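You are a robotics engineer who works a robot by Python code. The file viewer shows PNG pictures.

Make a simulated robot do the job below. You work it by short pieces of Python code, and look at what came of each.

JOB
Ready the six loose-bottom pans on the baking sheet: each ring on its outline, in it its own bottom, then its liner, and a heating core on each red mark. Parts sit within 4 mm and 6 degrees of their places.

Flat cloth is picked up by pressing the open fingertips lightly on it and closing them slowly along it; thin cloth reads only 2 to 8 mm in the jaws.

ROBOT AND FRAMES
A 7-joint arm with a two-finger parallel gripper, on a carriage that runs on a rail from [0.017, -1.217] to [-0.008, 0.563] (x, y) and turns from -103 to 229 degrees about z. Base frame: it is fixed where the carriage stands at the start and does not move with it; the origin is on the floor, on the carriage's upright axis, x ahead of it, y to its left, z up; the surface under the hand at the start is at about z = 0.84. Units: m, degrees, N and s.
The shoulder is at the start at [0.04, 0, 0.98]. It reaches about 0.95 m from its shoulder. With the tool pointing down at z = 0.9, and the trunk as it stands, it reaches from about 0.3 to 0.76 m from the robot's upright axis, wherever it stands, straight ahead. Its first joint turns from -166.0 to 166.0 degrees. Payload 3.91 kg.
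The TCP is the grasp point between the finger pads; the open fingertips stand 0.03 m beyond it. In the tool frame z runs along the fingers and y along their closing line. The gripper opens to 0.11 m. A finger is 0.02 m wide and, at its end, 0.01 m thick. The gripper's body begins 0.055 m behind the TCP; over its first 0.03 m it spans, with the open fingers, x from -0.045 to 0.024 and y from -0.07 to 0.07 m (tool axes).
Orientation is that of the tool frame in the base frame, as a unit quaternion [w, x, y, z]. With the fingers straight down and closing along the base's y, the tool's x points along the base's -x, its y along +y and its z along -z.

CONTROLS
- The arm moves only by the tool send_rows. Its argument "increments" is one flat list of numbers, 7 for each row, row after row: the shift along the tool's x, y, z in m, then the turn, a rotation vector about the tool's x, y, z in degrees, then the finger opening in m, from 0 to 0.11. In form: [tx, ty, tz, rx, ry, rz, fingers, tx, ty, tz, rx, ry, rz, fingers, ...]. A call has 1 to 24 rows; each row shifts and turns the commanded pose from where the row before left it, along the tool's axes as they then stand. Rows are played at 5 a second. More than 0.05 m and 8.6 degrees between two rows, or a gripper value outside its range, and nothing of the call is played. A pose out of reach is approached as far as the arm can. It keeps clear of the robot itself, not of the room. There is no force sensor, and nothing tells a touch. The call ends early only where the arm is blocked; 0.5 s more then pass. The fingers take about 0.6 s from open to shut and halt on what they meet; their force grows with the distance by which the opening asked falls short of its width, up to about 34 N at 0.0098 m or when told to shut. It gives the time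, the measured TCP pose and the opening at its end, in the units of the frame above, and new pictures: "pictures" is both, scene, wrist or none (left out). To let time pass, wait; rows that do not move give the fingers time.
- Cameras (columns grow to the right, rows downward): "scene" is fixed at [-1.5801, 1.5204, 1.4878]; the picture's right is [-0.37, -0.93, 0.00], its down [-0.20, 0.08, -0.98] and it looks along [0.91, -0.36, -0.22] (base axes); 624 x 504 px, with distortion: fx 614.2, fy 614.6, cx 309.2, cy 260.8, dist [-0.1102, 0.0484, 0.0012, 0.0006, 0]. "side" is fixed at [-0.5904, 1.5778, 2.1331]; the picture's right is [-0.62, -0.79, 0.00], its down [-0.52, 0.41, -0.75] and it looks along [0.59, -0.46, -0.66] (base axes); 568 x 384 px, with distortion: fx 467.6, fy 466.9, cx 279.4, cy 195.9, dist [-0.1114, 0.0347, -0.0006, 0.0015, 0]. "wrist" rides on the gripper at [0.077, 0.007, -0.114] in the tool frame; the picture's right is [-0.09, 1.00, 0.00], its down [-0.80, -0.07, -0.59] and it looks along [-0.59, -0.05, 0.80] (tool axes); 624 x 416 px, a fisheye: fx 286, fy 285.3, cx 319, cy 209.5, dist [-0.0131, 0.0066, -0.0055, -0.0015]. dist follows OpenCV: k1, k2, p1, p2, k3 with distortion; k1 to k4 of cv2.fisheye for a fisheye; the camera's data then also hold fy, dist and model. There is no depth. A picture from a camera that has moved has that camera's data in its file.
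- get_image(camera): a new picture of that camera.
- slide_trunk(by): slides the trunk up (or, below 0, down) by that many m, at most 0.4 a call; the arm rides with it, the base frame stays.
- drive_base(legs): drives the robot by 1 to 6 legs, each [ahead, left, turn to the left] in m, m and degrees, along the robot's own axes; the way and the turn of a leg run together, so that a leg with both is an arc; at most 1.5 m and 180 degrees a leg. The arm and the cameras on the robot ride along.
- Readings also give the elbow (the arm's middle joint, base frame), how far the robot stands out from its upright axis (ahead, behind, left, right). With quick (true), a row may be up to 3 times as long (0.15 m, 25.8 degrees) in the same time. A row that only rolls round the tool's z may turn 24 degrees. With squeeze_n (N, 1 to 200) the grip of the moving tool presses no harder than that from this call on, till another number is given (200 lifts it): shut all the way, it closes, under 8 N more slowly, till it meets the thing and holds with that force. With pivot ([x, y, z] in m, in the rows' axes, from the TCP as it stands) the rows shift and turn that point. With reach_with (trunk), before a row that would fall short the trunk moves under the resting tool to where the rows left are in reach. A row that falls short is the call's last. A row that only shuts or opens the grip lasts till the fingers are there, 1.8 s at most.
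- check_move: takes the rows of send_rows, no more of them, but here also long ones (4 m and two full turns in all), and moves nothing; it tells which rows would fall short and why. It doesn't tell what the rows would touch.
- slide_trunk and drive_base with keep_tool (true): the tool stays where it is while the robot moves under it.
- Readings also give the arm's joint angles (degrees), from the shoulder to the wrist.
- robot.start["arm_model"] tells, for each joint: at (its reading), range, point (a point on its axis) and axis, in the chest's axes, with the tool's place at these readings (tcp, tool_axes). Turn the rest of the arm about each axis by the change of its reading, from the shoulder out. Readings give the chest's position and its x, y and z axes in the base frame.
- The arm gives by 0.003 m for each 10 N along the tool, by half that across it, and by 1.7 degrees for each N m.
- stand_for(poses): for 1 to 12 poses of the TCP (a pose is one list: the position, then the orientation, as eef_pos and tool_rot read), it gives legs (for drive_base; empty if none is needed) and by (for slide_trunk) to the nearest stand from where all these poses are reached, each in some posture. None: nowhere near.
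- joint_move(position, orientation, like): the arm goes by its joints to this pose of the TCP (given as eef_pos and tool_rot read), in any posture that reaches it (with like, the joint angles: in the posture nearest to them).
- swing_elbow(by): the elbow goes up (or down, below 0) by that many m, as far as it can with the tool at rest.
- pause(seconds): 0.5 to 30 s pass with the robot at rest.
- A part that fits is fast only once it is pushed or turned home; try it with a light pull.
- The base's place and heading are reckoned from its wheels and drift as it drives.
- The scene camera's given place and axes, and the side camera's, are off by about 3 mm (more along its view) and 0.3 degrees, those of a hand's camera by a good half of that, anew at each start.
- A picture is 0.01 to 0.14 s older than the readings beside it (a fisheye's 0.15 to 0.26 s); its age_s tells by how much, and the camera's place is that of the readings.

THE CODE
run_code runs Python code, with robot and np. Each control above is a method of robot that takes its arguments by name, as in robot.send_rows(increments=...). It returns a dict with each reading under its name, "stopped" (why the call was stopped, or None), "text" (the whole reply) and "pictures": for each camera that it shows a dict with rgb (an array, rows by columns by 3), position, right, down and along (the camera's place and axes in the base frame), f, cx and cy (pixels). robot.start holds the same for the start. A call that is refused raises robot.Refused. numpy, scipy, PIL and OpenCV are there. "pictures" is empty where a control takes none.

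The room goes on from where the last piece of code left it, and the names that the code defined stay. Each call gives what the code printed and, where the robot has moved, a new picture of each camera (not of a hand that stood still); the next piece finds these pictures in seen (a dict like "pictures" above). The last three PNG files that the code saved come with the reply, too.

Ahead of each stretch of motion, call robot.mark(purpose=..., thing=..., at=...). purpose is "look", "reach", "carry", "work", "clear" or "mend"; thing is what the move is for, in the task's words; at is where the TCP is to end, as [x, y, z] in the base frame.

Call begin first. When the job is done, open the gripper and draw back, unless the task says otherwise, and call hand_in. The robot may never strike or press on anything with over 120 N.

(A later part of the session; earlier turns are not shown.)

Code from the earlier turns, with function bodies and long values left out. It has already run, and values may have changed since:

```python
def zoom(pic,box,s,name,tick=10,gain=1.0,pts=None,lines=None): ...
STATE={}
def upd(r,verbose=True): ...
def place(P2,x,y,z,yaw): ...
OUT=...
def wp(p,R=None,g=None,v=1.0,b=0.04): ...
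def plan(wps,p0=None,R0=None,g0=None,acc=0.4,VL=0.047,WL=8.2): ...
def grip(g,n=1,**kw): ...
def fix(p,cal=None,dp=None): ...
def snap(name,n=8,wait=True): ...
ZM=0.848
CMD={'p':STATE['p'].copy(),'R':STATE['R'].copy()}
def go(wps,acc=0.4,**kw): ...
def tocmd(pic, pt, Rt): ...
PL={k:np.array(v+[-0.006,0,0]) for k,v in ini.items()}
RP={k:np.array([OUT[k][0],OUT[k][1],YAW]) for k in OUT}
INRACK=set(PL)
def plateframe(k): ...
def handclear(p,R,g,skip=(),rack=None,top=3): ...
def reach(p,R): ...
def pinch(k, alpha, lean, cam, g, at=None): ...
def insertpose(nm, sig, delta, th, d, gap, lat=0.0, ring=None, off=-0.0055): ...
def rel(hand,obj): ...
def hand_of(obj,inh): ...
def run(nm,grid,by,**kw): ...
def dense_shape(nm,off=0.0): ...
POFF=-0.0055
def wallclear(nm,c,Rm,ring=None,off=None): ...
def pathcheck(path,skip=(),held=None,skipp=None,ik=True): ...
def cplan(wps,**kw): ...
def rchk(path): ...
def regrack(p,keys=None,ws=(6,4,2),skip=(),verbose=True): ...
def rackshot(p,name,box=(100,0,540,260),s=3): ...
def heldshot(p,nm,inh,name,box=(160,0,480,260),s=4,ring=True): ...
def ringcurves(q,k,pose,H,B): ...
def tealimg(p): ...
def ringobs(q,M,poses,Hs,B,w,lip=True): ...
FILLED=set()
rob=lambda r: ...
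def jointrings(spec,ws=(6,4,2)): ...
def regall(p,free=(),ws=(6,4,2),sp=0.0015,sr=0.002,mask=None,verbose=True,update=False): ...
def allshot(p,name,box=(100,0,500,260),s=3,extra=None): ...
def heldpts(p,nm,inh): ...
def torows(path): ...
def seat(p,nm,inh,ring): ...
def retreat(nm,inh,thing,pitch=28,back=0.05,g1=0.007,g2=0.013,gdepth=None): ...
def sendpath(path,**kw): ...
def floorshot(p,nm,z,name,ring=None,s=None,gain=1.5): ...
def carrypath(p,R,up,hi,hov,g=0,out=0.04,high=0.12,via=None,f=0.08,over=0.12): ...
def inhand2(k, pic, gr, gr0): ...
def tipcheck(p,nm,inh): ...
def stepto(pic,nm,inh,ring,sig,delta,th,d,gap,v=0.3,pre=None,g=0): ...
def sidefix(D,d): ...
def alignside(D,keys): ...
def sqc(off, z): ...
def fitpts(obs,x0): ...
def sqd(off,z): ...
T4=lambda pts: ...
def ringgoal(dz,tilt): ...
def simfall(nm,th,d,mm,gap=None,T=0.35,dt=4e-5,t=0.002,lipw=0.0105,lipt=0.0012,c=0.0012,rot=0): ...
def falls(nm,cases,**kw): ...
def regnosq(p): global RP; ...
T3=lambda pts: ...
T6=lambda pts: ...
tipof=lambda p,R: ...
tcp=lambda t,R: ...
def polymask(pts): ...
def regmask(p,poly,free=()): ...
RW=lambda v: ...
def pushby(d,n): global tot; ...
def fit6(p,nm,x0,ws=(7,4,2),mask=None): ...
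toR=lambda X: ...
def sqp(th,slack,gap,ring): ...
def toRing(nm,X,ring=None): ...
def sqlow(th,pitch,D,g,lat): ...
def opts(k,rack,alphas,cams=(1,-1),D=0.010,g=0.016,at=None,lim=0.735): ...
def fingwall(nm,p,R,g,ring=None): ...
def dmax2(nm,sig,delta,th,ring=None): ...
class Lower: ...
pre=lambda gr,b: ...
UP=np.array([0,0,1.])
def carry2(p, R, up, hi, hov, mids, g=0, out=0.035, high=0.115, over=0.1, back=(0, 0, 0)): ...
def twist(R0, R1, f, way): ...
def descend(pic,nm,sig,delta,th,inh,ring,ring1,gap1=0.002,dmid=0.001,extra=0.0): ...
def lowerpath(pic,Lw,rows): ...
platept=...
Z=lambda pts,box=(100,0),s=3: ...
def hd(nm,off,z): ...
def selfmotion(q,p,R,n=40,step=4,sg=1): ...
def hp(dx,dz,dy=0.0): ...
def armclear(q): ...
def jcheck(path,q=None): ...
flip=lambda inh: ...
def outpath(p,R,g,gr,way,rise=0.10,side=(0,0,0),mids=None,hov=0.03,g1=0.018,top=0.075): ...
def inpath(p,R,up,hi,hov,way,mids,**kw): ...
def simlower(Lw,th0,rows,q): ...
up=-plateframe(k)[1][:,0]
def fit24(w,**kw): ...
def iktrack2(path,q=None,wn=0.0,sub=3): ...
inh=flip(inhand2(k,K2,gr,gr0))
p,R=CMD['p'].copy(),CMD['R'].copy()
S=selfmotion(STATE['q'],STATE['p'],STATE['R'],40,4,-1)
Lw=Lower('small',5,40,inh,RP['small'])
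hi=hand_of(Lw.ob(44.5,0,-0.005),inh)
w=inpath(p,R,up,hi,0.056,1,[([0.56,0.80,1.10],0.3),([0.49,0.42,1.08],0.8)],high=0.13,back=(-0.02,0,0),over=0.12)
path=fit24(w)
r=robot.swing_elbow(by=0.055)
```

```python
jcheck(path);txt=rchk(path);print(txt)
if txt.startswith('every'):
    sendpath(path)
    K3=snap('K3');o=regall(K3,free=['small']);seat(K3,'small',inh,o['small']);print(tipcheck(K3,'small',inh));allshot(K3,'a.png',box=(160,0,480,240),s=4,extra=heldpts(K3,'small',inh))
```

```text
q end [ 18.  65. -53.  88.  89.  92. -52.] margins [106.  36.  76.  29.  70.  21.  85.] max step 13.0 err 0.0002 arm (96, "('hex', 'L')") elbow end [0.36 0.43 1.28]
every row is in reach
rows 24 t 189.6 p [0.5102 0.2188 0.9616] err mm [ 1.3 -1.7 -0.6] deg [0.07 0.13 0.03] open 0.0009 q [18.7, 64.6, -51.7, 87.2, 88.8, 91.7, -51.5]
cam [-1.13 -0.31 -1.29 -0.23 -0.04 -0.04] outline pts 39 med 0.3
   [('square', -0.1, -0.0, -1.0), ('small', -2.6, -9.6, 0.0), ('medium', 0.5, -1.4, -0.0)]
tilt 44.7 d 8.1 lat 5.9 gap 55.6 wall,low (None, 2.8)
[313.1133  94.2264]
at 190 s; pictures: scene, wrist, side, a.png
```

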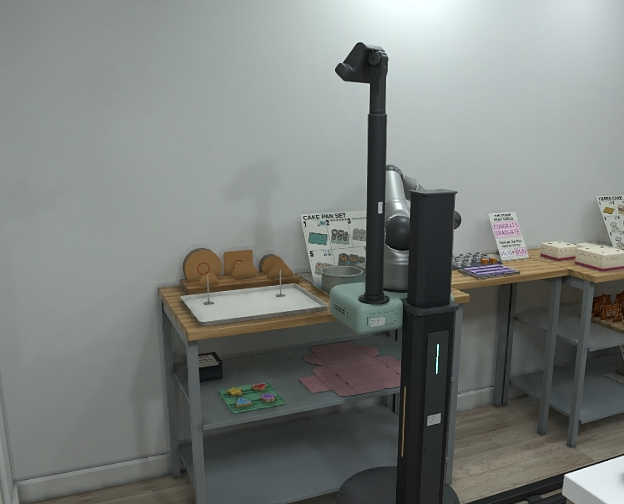

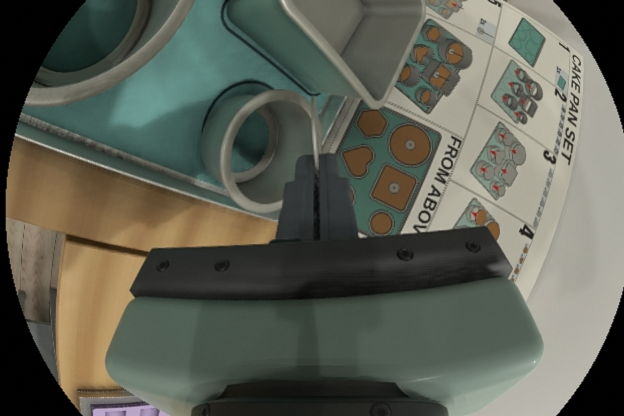

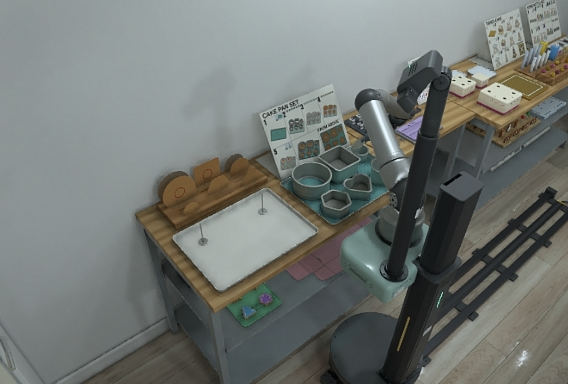

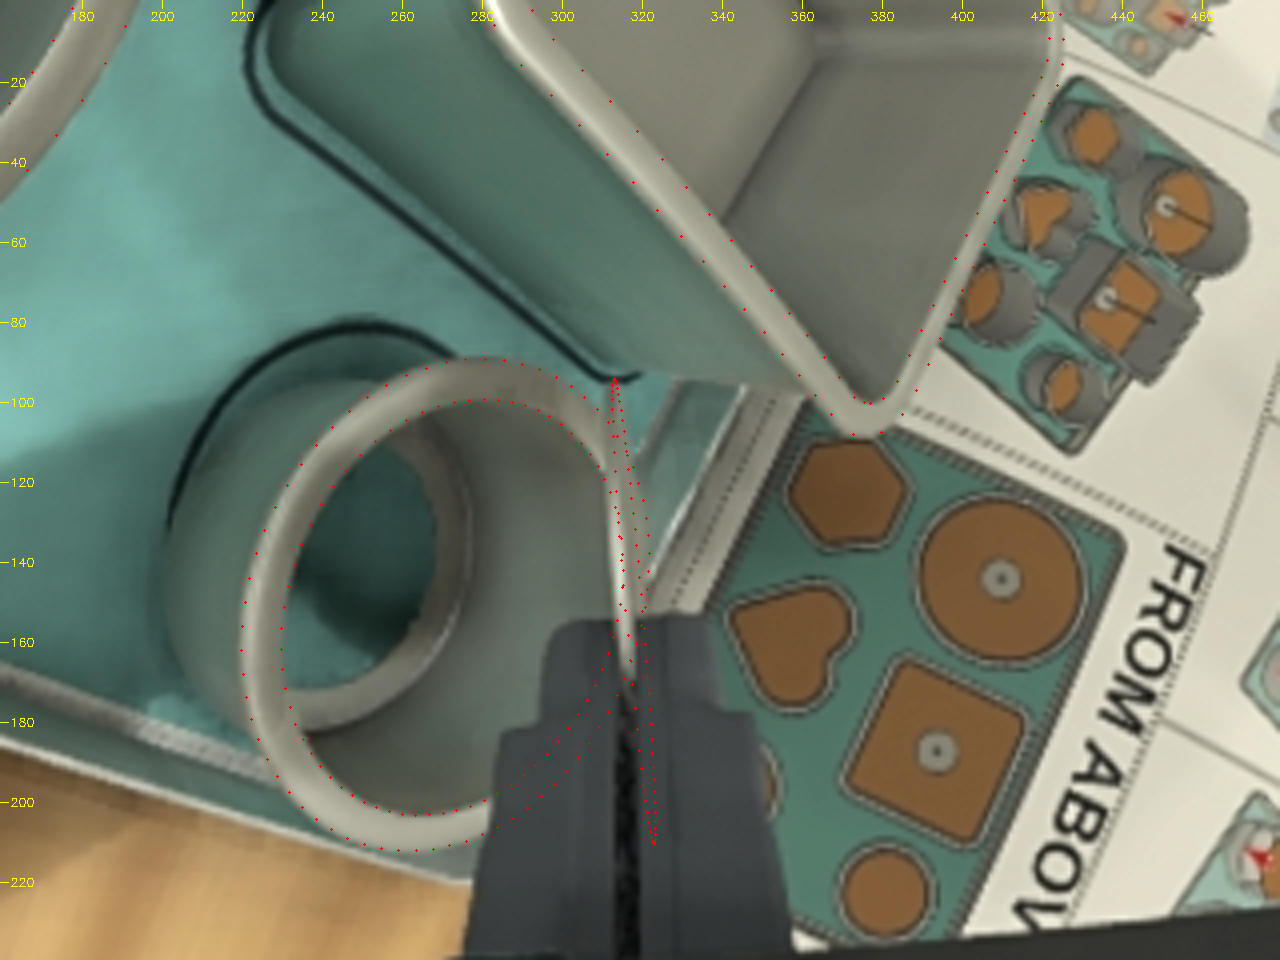

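```python
RP['small']=o['small'].copy();o=regall(K3,free=['small']);RP['small']=o['small'].copy();r1=np.r_[OUT['small'][:2],RP['small'][2]]
Lw=Lower('small',5,40,inh,r1)
w=descend(K3,'small',5,40,44.5,inh,RP['small'],r1,gap1=0.002,extra=-0.0005);w[0]['v']=0.35
path=cplan(w);jcheck(path);robot.mark(purpose='carry',thing='small bottom',at=list(path[-1]['p']));sendpath(path)
K4=snap('K4');RP['small']=r1.copy();o=regall(K4,free=['small']);seat(K4,'small',inh,o['small']);q=fix(K4);print(fingwall('small',q['t'],q['R'],0.002,o['small']));allshot(K4,'a.png',box=(200,20,460,220),s=5,extra=heldpts(K4,'small',inh));
```

```text
cam [-1.14 -0.31 -1.27 -0.23 -0.04 -0.04] outline pts 39 med 0.3
   [('square', -0.1, 0.0, -1.0), ('small', -2.5, -9.6, 0.0), ('medium', 0.5, -1.4, -0.0)]
   q end [ 20.  70. -49.  86.  92.  89. -54.] margins [143.  48.  96.  61.  72.  23. 118.] max step 1.0 err 0.0000 arm (109, 'ring medium') elbow end [0.37 0.42 1.25]
rows 9 t 192.2 p [0.5158 0.2246 0.9071] err mm [ 1.6  1.2 -1.3] deg [ 0.3  -0.03 -0.03] open 0.0009 q [19.4, 69.8, -49.2, 85.8, 92.4, 89.7, -53.9]
cam [-0.8  -0.14 -2.14 -0.01 -0.06  0.01] outline pts 45 med 0.29
   [('square', -0.7, -0.4, -1.0), ('small', -1.5, 0.6, -0.0)]
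tilt 44.2 d 8.9 lat -0.9 gap 1.2 wall,low (-1.73, 2.8)
3.5
at 193 s; pictures: scene, wrist, side, a.png
```

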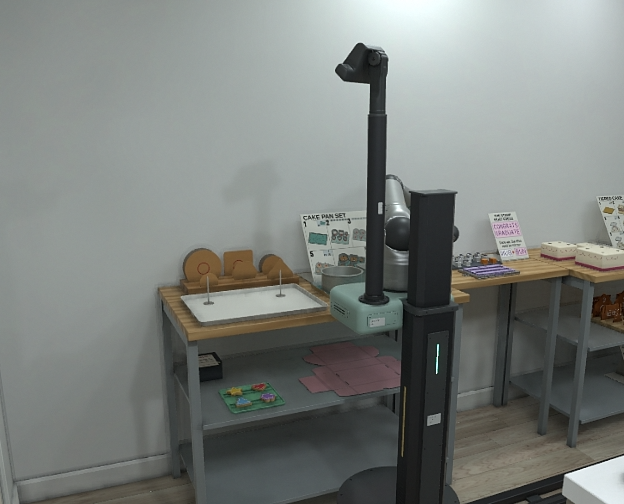

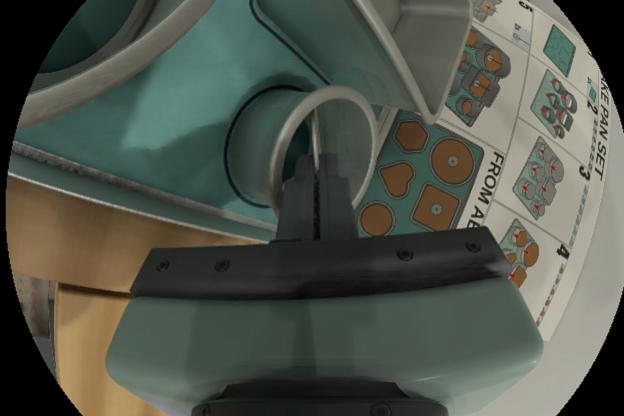

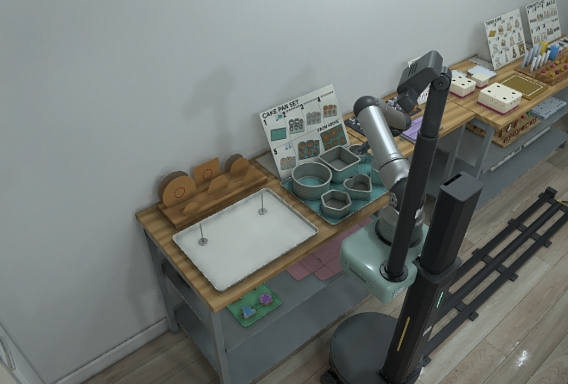

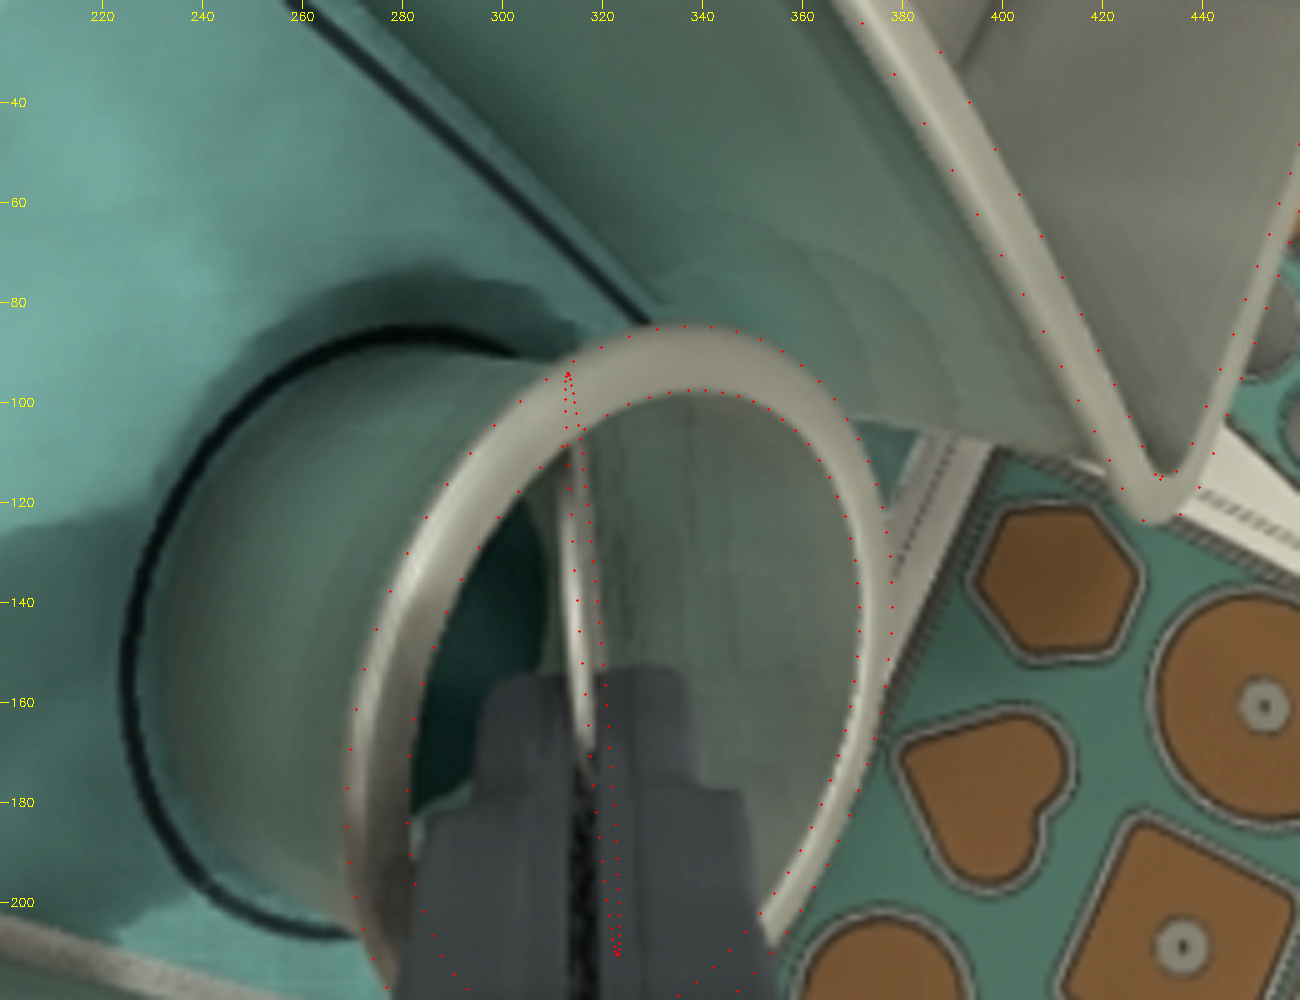

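```python
XW={'small':0.9,'medium':0.9,'large':0.9,'square':0.0,'heart':0.3,'hex':0.3}
def dmax2(nm,sig,delta,th,ring=None):
    lo,hi=0.0,0.05
    for i in range(14):
        d=(lo+hi)/2;w=wallclear(nm,*insertpose(nm,sig,delta,th,d,0,ring=ring),ring=ring)[0]
        if w>=-XW[nm]: lo=d
        else: hi=d
    return lo-0.001*np.sin(np.radians(th))
RP['small']=o['small'].copy();Lw=Lower('small',5,40,inh,RP['small']);print(dmax2('small',5,40,44.2),Lw.thmin(),Lw.D0)
rows=Lw.rows(44.2,38,0.009,g1=0.028);Lw.show(rows)
path=lowerpath(K4,Lw,rows);jcheck(path);txt=rchk(path);print(txt)
if txt.startswith('every'):
    robot.mark(purpose='carry',thing='small bottom: let its top edge down in the ring',at=list(path[-1]['p']));sendpath(path)
    K5=snap('K5');o=regall(K5,free=['small']);q=fix(K5);print(fingwall('small',q['t'],q['R'],K5['open'],o['small']))
    L1=Lower('small',5,40,inh,o['small']);print('offset',((q['t']-L1.pose(*rows[-1])[0])*1e3).round(1));allshot(K5,'a.png',box=(200,20,460,240),s=4,extra=platept('small',L1.ob(38)));
```

```text
0.008155984311207936 30.5 0.014461764646893062
[44.1 47.2 14.4  4.   0.9] wall 3.5 upper finger over plate 1.2 reach 0.591 [(37.8, 'table', 'finger')]
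[43.7 52.7 14.3 10.   0.8] wall 5.0 upper finger over plate 5.6 reach 0.587 [(37.4, 'table', 'finger')]
[43.1 59.2 14.  16.   0.7] wall 5.3 upper finger over plate 9.5 reach 0.585 [(37.1, 'table', 'finger')]
[42.3 65.7 13.5 22.   0.5] wall 5.4 upper finger over plate 12.8 reach 0.584 [(37.2, 'table', 'finger')]
[41.5 72.2 12.8 28.   0.4] wall 5.3 upper finger over plate 15.5 reach 0.585 [(37.4, 'ring square', 'finger')]
[40.6 78.7 11.9 28.   0.2] wall 5.1 upper finger over plate 12.6 reach 0.587 [(38.1, 'ring square', 'finger')]
[39.6 85.2 10.9 28.   0.1] wall 4.8 upper finger over plate 9.8 reach 0.591 [(37.6, 'ring square', 'finger')]
[38.5 91.7  9.7 28.   0. ] wall 4.2 upper finger over plate 7.0 reach 0.595 [(36.2, 'ring square', 'finger')]
[38. 95.  9. 28.  0.] wall 3.5 upper finger over plate 5.7 reach 0.598 [(35.0, 'ring square', 'finger')]
start offset mm [ 1.3 -0.2  1.1]
   q end [ -6.  77. -71.  85.  70.  70. -28.] margins [146.  41.  76.  59.  72.  27. 119.] max step 4.0 err 0.0002 arm (113, 'ring medium') elbow end [0.41 0.57 1.21]
every row is in reach
rows 9 t 195.0 p [0.529  0.24   0.9087] err mm [ 0.2 -0.6 -0.4] deg [-0.04 -0.33  0.18] open 0.0283 q [-6.6, 76.9, -70.5, 85.3, 70.4, 69.6, -28.2]
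cam [-0.84  0.53  1.31 -0.11  0.08 -0.03] outline pts 34 med 0.45
   [('square', 0.1, 0.3, -1.2), ('small', 0.6, 2.0, -0.0), ('medium', 0.5, -1.3, -0.0)]
1.5
offset [-1.7 -0.8  2.1]
at 195 s; pictures: scene, wrist, side, a.png
```

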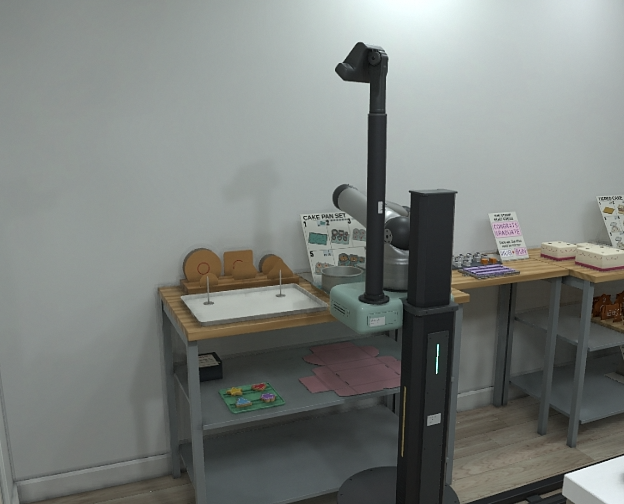

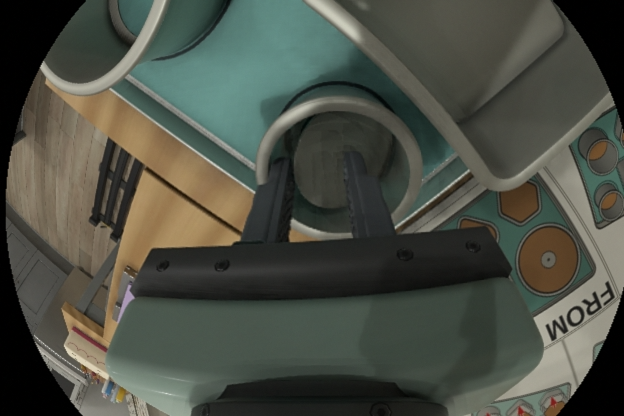

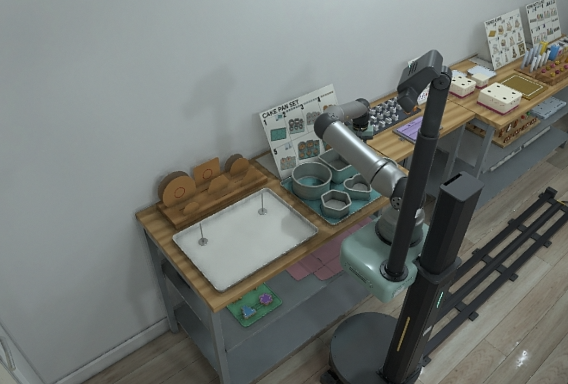

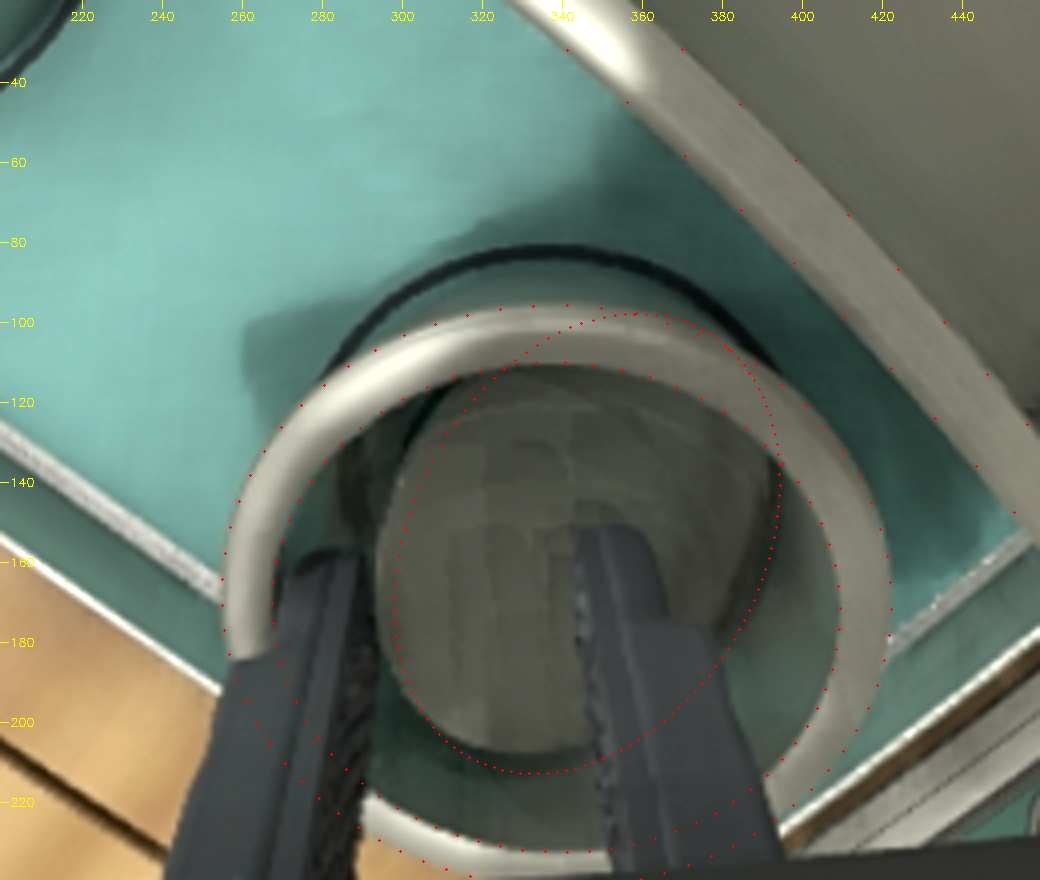

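```python
RP['small']=o['small'].copy();p,R=CMD['p'].copy(),CMD['R'].copy();dn=Lw.dn
robot.mark(purpose='clear',thing='small bottom',at=list(p-dn*0.002+UP*0.012))
path=[dict(p=p-dn*b/1e3+UP*dz/1e3,R=R,g=0.028) for b,dz in((0,0),(1.2,-1),(2.6,-2),(3.4,-2),(3.2,1),(2.6,6),(2,11))]
sendpath(path)
K6=snap('K6');o=regall(K6,free=['small']);RP['small']=o['small'].copy()
def flatpts(nm,ring,z): return place(dense_shape(nm,POFF)[::12],*ring[:2],ZM+z,ring[2])
allshot(K6,'a.png',box=(200,20,460,240),s=4,extra=flatpts('small',o['small'],0.0033));
```

```text
rows 6 t 197.2 p [0.5279 0.2405 0.9197] err mm [ 0.5  1.5 -0.3] deg [ 0.08 -0.3   0.03] open 0.0283 q [-6.9, 75.9, -71.6, 85.7, 69.8, 70.8, -28.4]
cam [-1.    1.86 -0.89 -0.1   0.09 -0.03] outline pts 34 med 0.49
   [('square', 0.1, 0.0, -1.2), ('small', -2.1, 0.2, 0.0), ('medium', 0.7, -1.2, -0.0)]
at 198 s; pictures: scene, wrist, side, a.png
```

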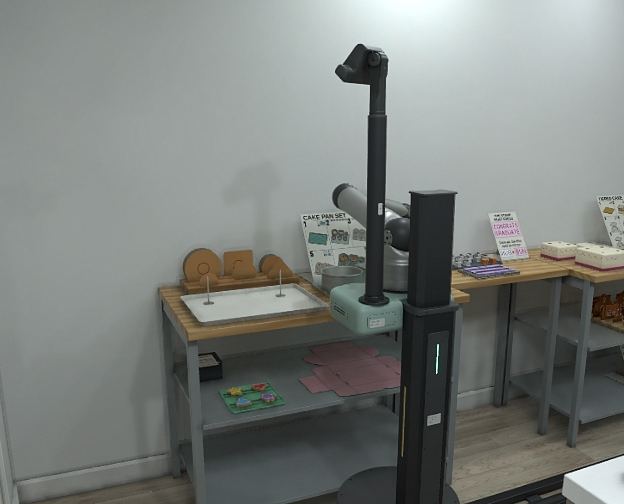

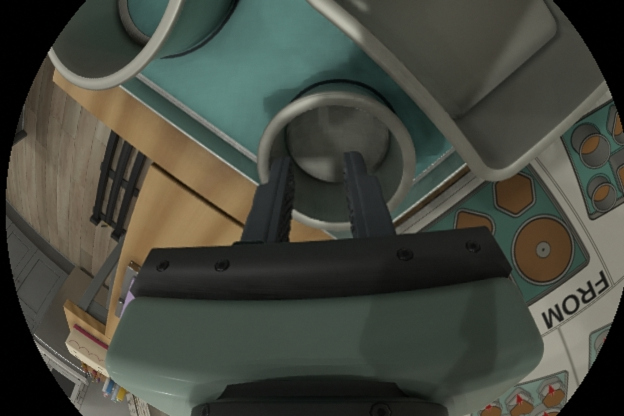

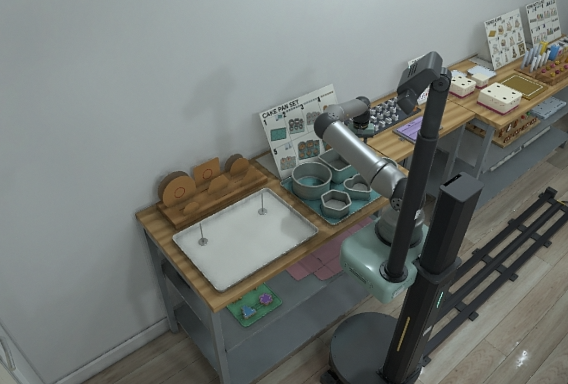

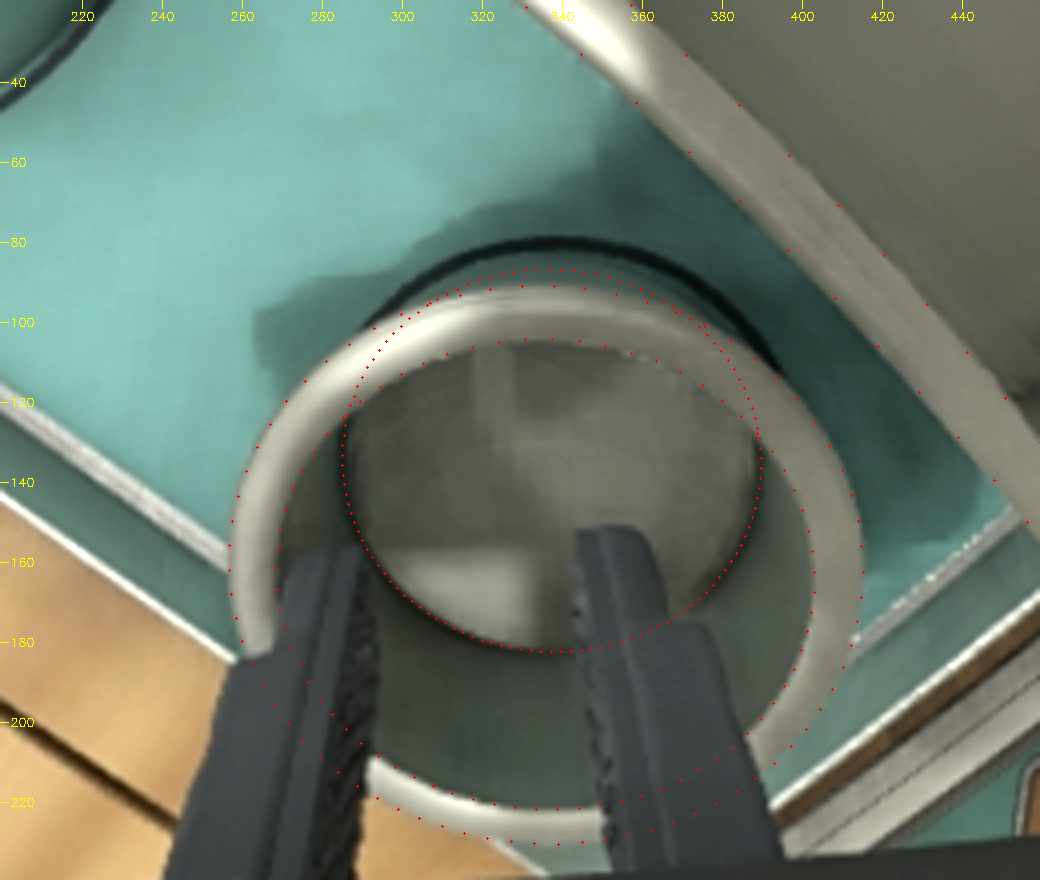

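```python
FILLED.add('small');k=('medium','B');PL[k][0]=0.7858;print(PL[k],[ (k_,PL[k_][0]) for k_ in INRACK])
D=0.018
gr=pinch(k,8,10,-1,D);gr0=pinch(k,8,0,-1,D);p,R=CMD['p'].copy(),CMD['R'].copy();print(reach(*gr),handclear(*gr,0.018,skip=(k,)))
w=outpath(p,R,0.028,gr,-1,side=dn*0.003,mids=[([0.53,0.52,1.06],0.5),([0.62,0.72,1.07],0.9)],top=0.065,rise=0.10,hov=0.034,g1=0.022);path=fit24(w);print(twist(R,gr[1],1,-1)[1]);pathcheck(path);qe=jcheck(path);pathA=path
inh=flip(rel(gr0,plateframe(k)));Lw=Lower('medium',82,8,inh,RP['medium']);print(np.degrees(Lw.al),Lw.sy,Lw.dn,Lw.thmin())
for th in (44,45,46,47): h=hand_of(Lw.ob(th),inh);print(th,fingwall('medium',*h,0.002),wallclear('medium',*Lw.ob(th)),handclear(*h,0.002,skip=('ring medium',)))
hi=hand_of(Lw.ob(45,0,-0.006),inh);up=-plateframe(k)[1][:,0]
w=inpath(gr[0],gr[1],up,hi,0.081,1,[([0.60,0.69,1.11],0.25),([0.43,0.42,1.12],0.7)],high=0.115,back=(-0.02,0,0),over=0.125);path=plan(w,p0=gr[0],R0=gr[1],g0=0);print(twist(gr[1],hi[1],1,1)[1]);pathcheck(path,skip=(k,),held=('medium',inh),skipp=('rack',k));q2=jcheck(path,qe)
rows=Lw.rows(45.5,33,0.010,g1=0.034);simlower(Lw,45.5,rows,q2);Lw.show(rows)
```

```text
[ 0.7858  0.7431  0.8947 -0.0061  0.0002  0.    ] [(('small', 'L'), np.float64(0.6620520086309135)), (('medium', 'L'), np.float64(0.7484230377995754)), (('large', 'L'), np.float64(0.7431610549090706)), (('medium', 'B'), np.float64(0.7858)), (('square', 'L'), np.float64(0.7843380246954756)), (('large', 'B'), np.float64(0.7805258216604777)), (('heart', 'L'), np.float64(0.6670822925505543)), (('hex', 'L'), np.float64(0.7051640547115905))]
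0.7287272794085657 [(12.1, ('medium', 'L'), 'finger'), (17.2, 'wall', 'body'), (39.6, 'card', 'wrist')]
-46
rows 19 max reach 0.730 min 0.521 hand [('ring small', 15.0, 0, 'finger'), (('medium', 'B'), 16.1, 18, 'finger'), ('wall', 17.2, 18, 'body'), (('medium', 'L'), 21.4, 18, 'finger')]
   q end [-27.  82. -77.  34.  84.  81.  84.] margins [110.  36.  61.  32.  80.  31.  88.] max step 15.0 err 0.0001 arm (43, 'wall') elbow end [0.39 0.7  1.18]
0.0 1.0 [-0.016   0.9999  0.    ] 27.5
44 -0.7 (-0.63, 5.7) [(53.3, 'table', 'finger'), (55.6, 'sheet', 'body'), (62.8, 'side stuff', 'body')]
45 0.5 (-0.63, 6.2) [(54.5, 'table', 'finger'), (58.1, 'sheet', 'body'), (65.6, 'side stuff', 'body')]
46 1.9 (-0.62, 6.6) [(55.6, 'table', 'finger'), (60.5, 'sheet', 'body'), (68.3, 'side stuff', 'body')]
47 3.7 (-0.63, 7.1) [(56.7, 'table', 'finger'), (62.7, 'sheet', 'finger'), (70.9, 'side stuff', 'body')]
88
rows 21 max reach 0.730 min 0.453 hand [('wall', 17.2, 0, 'body'), (('medium', 'L'), 26.9, 0, 'finger'), ('card', 46.2, 4, 'body'), ('ring medium', 62.3, 20, 'finger')] plate [('ring medium', 14.0, 20), ('table', 22.5, 0), (('medium', 'L'), 24.4, 3), (('square', 'L'), 24.5, 1)]
   q end [ 22.  63. -58.  86.  56. 109. -93.] margins [107.  35.  60.  30.  79.   5.  79.] max step 17.0 err 0.0002 arm (40, 'card') elbow end [0.35 0.41 1.29]
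   q end [  -9.   65.  -69.  118.   76.   56. -101.] margins [142.  48.  78.  29.  88.  13.  71.] max step 6.0 err 0.0002 arm (135, 'ring medium') elbow end [0.38 0.58 1.29]
[45.3 48.4 17.9  4.   0.9] wall 1.7 upper finger over plate 1.0 reach 0.581 [(54.5, 'table', 'finger')]
[44.5 53.8 17.7 10.   0.8] wall 2.2 upper finger over plate 5.0 reach 0.565 [(53.4, 'table', 'finger')]
[43.2 60.1 17.3 16.   0.7] wall 2.4 upper finger over plate 8.3 reach 0.547 [(52.0, 'table', 'finger')]
[41.7 66.5 16.5 22.   0.5] wall 2.4 upper finger over plate 11.1 reach 0.528 [(50.9, 'table', 'finger')]
[40.1 72.8 15.5 28.   0.4] wall 2.1 upper finger over plate 13.2 reach 0.509 [(50.0, 'table', 'finger')]
[38.2 79.2 14.3 34.   0.2] wall 2.0 upper finger over plate 14.3 reach 0.490 [(49.4, 'table', 'finger')]
[36.2 85.5 12.8 34.   0.1] wall 1.9 upper finger over plate 10.5 reach 0.473 [(47.1, 'sheet', 'finger')]
[34.1 91.8 11.  34.   0. ] wall 2.3 upper finger over plate 6.9 reach 0.456 [(44.6, 'sheet', 'finger')]
[33. 95. 10. 34.  0.] wall 2.7 upper finger over plate 5.1 reach 0.448 [(43.5, 'sheet', 'finger')]
at 198 s; pictures: none, as the robot has not moved
```

```python
D=0.016;gr=pinch(k,8,10,-1,D);gr0=pinch(k,8,0,-1,D)
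w=outpath(p,R,0.028,gr,-1,side=dn*0.003,mids=[([0.53,0.52,1.06],0.5),([0.62,0.72,1.07],0.9)],top=0.065,rise=0.10,hov=0.032,g1=0.022);path=fit24(w);pathcheck(path);txt=rchk(path);print(txt)
if txt.startswith('every'):
    robot.mark(purpose='reach',thing='medium bottom',at=list(gr[0]));sendpath(path)
    M1=snap('M1');regrack(M1);rackshot(M1,'a.png')
```

```text
rows 19 max reach 0.730 min 0.521 hand [('ring small', 15.0, 0, 'finger'), (('medium', 'B'), 16.1, 18, 'finger'), ('wall', 17.4, 18, 'body'), (('medium', 'L'), 21.3, 18, 'finger')]
every row is in reach
rows 19 t 201.8 p [0.7815 0.737  0.9895] err mm [-0.6  2.8 -0.4] deg [-0.11  0.32  0.12] open 0.0223 q [-26.2, 81.5, -74.5, 32.7, 81.2, 80.0, 84.2]
regrack [-1.2   0.19  2.34 -0.    0.19 -0.05] 55 med 0.44
at 202 s; pictures: scene, wrist, side, a.png
```

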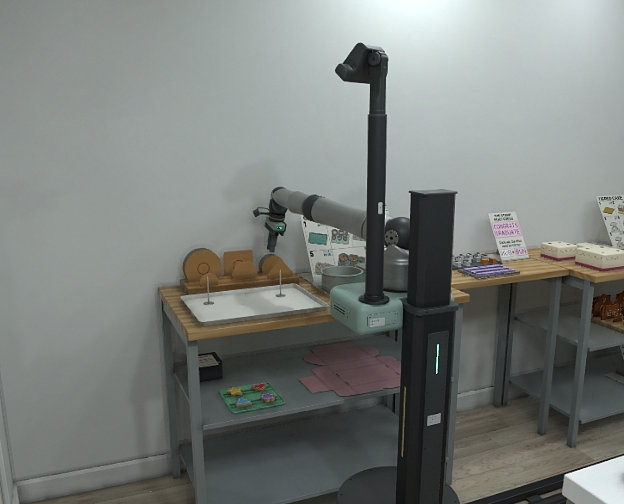

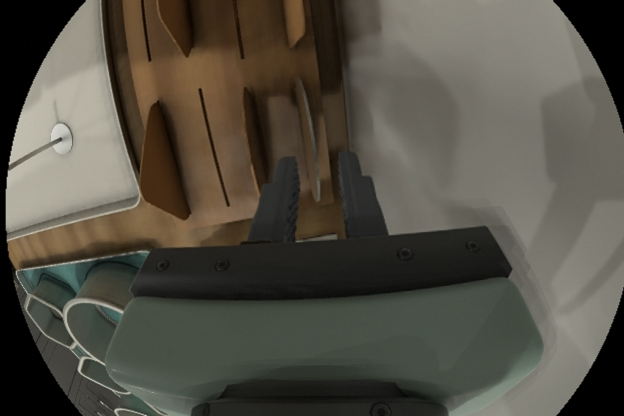

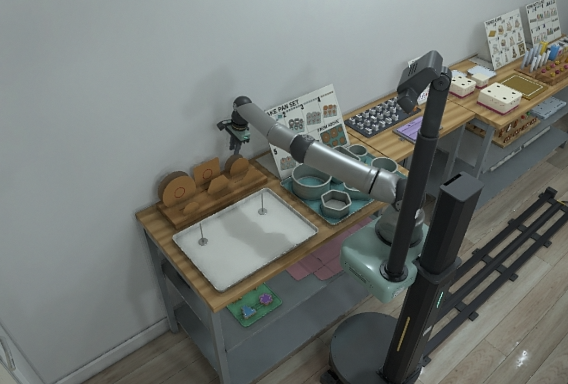

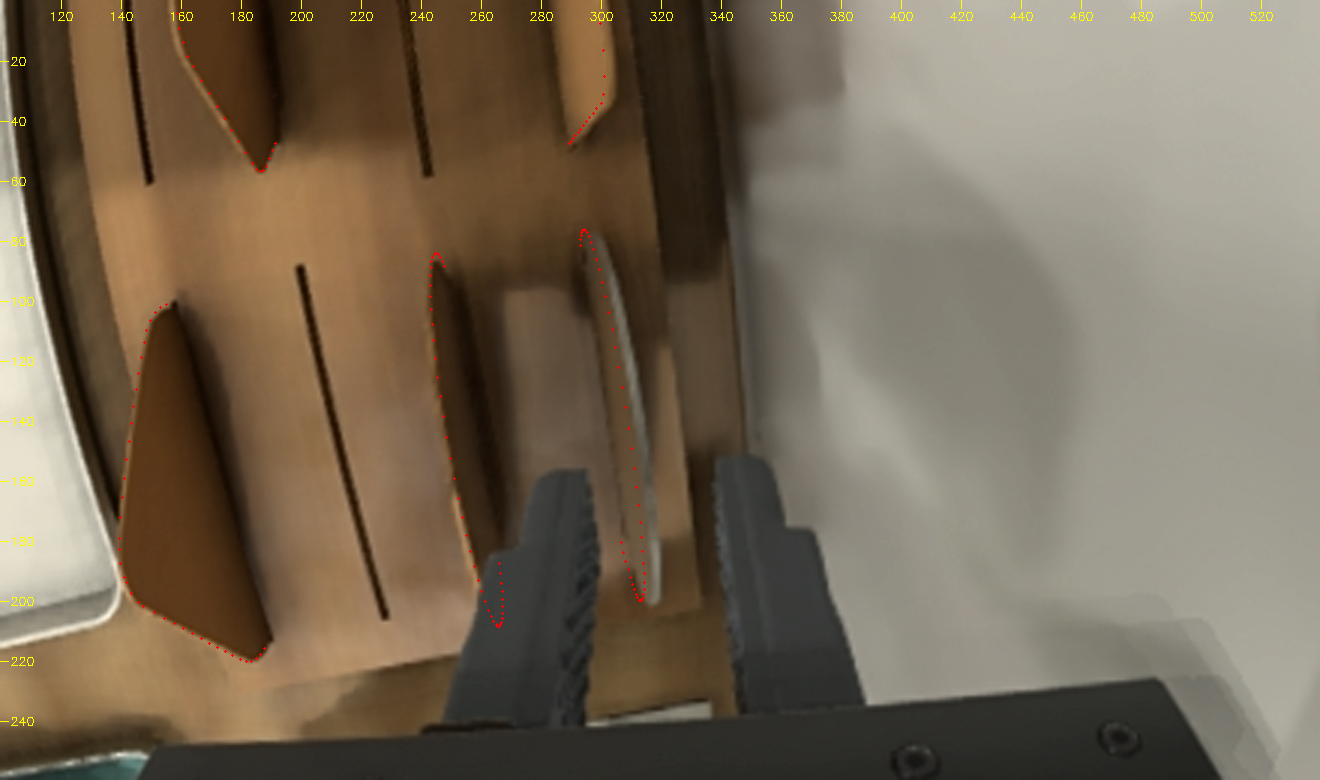

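```python
PL[k][0]=0.7876;PL[k][4]=0.01;PL[('square','L')][0]+=0.0012
gr=pinch(k,8,10,-1,D);gr0=pinch(k,8,0,-1,D);print(reach(*gr))
pc,Rc=tocmd(M1,*gr);go([wp(pc,Rc,0.016,v=0.5)]);grip(0.0)
M2=snap('M2',wait=False);regrack(M2,skip=(k,));inh=flip(inhand2(k,M2,gr,gr0));rackshot(M2,'a.png');print(inh[0])
```

```text
0.733622597181783
rows 3 t 203.3 p [0.7847 0.7331 0.9557] err mm [ 0.7 -0.   0.3] deg [-0.24 -0.05  0.23] open 0.0157 q [-26.0, 85.1, -76.9, 32.7, 85.3, 78.3, 83.3]
grip 0.0 -> 0.0024 t 204.2 p [0.7824 0.7336 0.9556] None
regrack [-1.04  0.16  3.75 -0.07  0.12 -0.19] 52 med 0.33
grip offset mm [ 0.  -0.1  1.3] spin 0.04
[-0.0001  0.      0.0655]
at 204 s; pictures: scene, wrist, side, a.png
```

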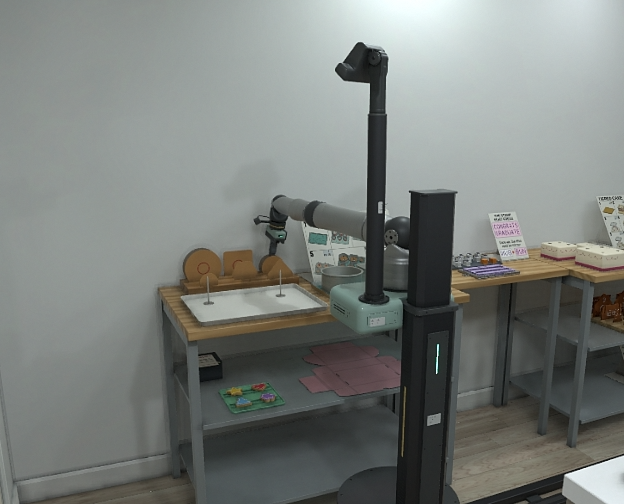

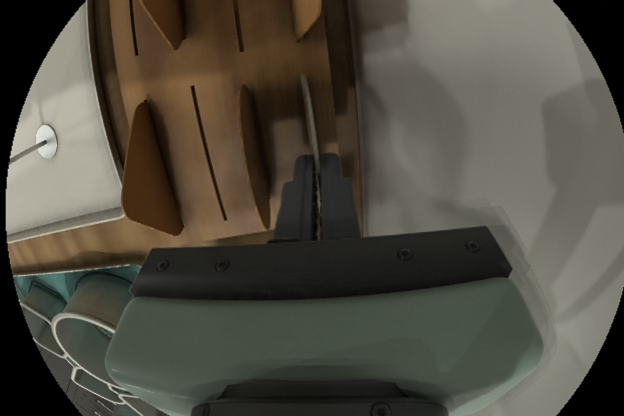

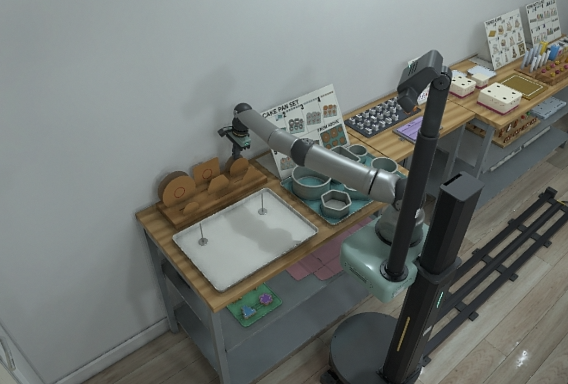

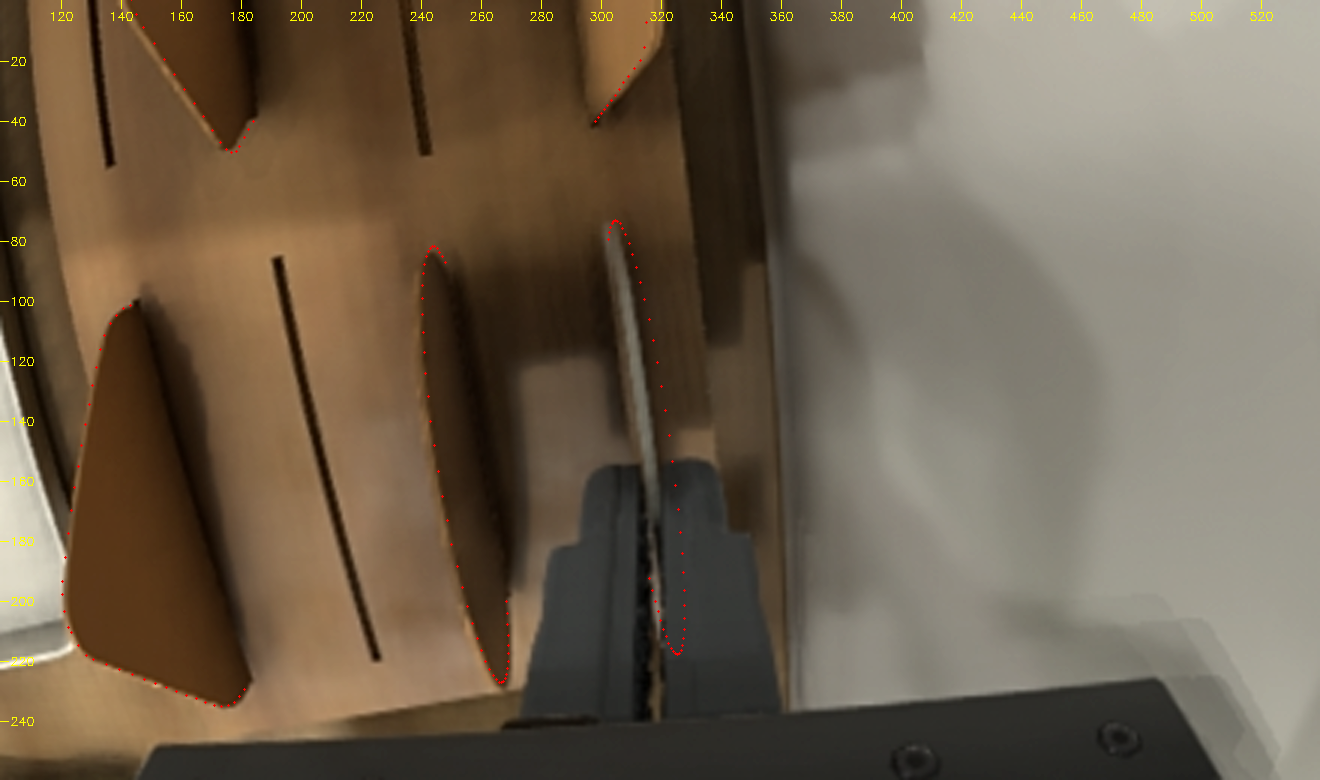

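```python
INRACK.discard(k);p,R=CMD['p'].copy(),CMD['R'].copy();up=-plateframe(k)[1][:,0];up=np.array([-0.03,0,1.])
Lw=Lower('medium',62,8,inh,RP['medium']);hi=hand_of(Lw.ob(45.5,0,-0.007),inh)
w=inpath(p,R,up,hi,0.081,1,[([0.60,0.69,1.11],0.25),([0.43,0.42,1.11],0.7)],high=0.115,back=(-0.02,0,0),over=0.125);path=fit24(w);pathcheck(path,held=('medium',inh),skipp=('rack',));q2=jcheck(path)
simlower(Lw,45.5,Lw.rows(45.5,33,0.010,g1=0.034),q2);txt=rchk(path);print(txt)
if txt.startswith('every'):
    robot.mark(purpose='carry',thing='medium bottom',at=list(hi[0]));sendpath(path)
    M3=snap('M3');o=regall(M3,free=['medium']);seat(M3,'medium',inh,o['medium']);print(tipcheck(M3,'medium',inh));allshot(M3,'a.png',box=(160,0,480,240),s=4,extra=heldpts(M3,'medium',inh))
```

```text
rows 21 max reach 0.731 min 0.427 hand [('wall', 15.6, 0, 'body'), (('medium', 'L'), 28.1, 0, 'finger'), ('card', 44.9, 4, 'body'), ('ring medium', 64.0, 20, 'finger')] plate [('ring medium', 14.8, 20), ('table', 18.7, 0), (('medium', 'L'), 21.5, 3), (('square', 'L'), 25.5, 1)]
   q end [ 22.  61. -61.  96.  65. 105. -84.] margins [106.  34.  58.  25.  79.   8.  88.] max step 17.0 err 0.0002 arm (38, 'card') elbow end [0.34 0.41 1.31]
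   q end [-10.  70. -73. 118.  79.  61. -82.] margins [141.  48.  74.  29.  85.  15.  85.] max step 5.0 err 0.0002 arm (142, 'ring medium') elbow end [0.39 0.6  1.26]
every row is in reach
rows 21 t 208.8 p [0.3499 0.2217 1.0034] err mm [-0.4  0.7 -3.1] deg [0.07 0.08 0.11] open 0.0009 q [26.8, 55.2, -51.0, 96.2, 59.9, 98.7, -80.1]
cam [-0.25 -1.24 -1.32  0.    0.07 -0.03] outline pts 60 med 0.29
   [('large', -0.4, -0.2, -0.0), ('square', -1.2, 1.0, -1.1), ('hex', -1.0, -3.1, -0.3), ('heart', -0.1, -0.1, -1.4), ('medium', 0.5, -1.4, 0.0)]
tilt 45.6 d 1.5 lat 0.7 gap 77.7 wall,low (None, 14.6)
[311.2827  71.3456]
at 209 s; pictures: scene, wrist, side, a.png
```

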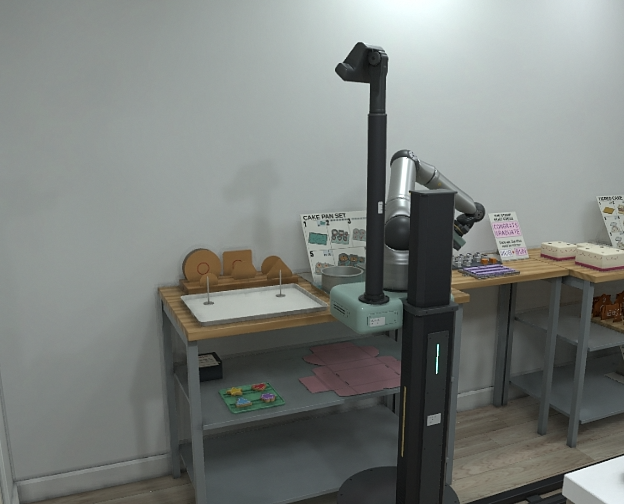

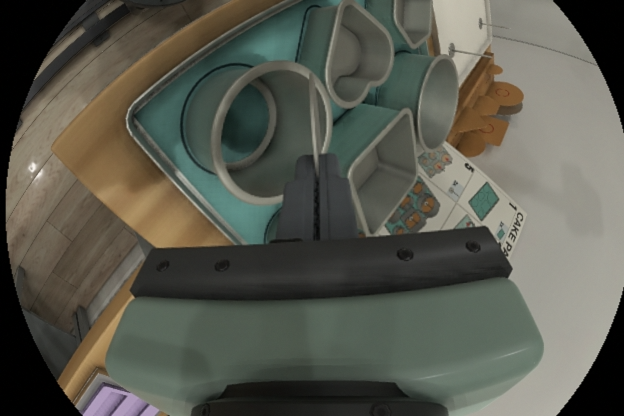

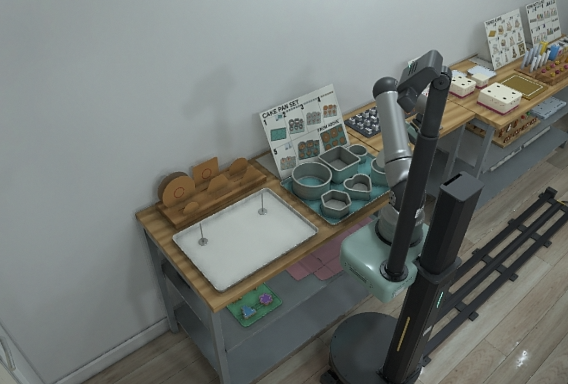

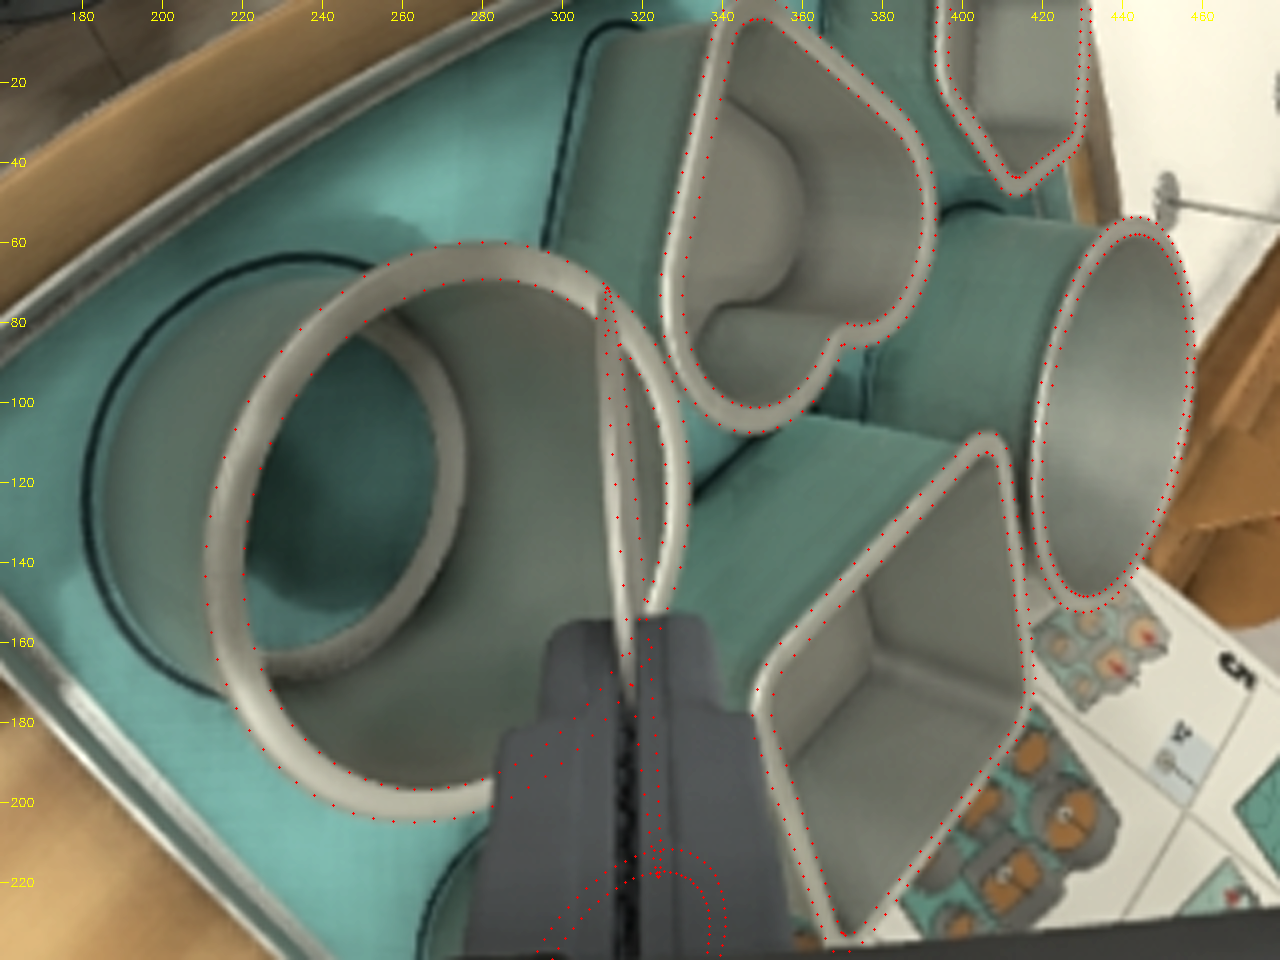

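```python
RP['medium']=o['medium'].copy();r1=np.r_[OUT['medium'][:2],RP['medium'][2]]
w=descend(M3,'medium',62,8,45.5,inh,RP['medium'],r1,gap1=0.002,extra=0.0003,dmid=0.002);w[0]['v']=0.35;w[1]['v']=0.3
path=cplan(w);jcheck(path);sendpath(path)
M4=snap('M4');o=regall(M4,free=['medium']);seat(M4,'medium',inh,o['medium']);q=fix(M4);print(fingwall('medium',q['t'],q['R'],0.002,o['medium']));allshot(M4,'a.png',box=(200,20,460,220),s=5,extra=heldpts(M4,'medium',inh));
zoom(M4,(290,90,345,165),14,'b.png',tick=10,gain=2.0);
```

```text
q end [ 28.  62. -47.  97.  64.  93. -84.] margins [136.  56.  97.  50. 100.  17.  88.] max step 1.0 err 0.0000 arm (146, 'ring medium') elbow end [0.33 0.38 1.3 ]
rows 7 t 210.9 p [0.3534 0.2306 0.9305] err mm [0.3 0.2 0.4] deg [-0.14 -0.   -0.1 ] open 0.0009 q [28.0, 61.8, -46.8, 97.0, 64.2, 93.2, -83.8]
cam [-0.97 -0.85 -0.38 -0.03 -0.02 -0.02] outline pts 43 med 0.32
   [('large', -0.2, -0.1, -0.0), ('square', -1.6, 0.6, -0.9), ('hex', -0.8, -3.2, -0.2), ('heart', -0.4, -0.3, -1.4), ('medium', -0.6, 0.6, 0.0)]
tilt 45.6 d 10.2 lat -0.9 gap 3.4 wall,low (-1.59, 5.9)
3.7
at 211 s; pictures: scene, wrist, side, a.png, b.png
```

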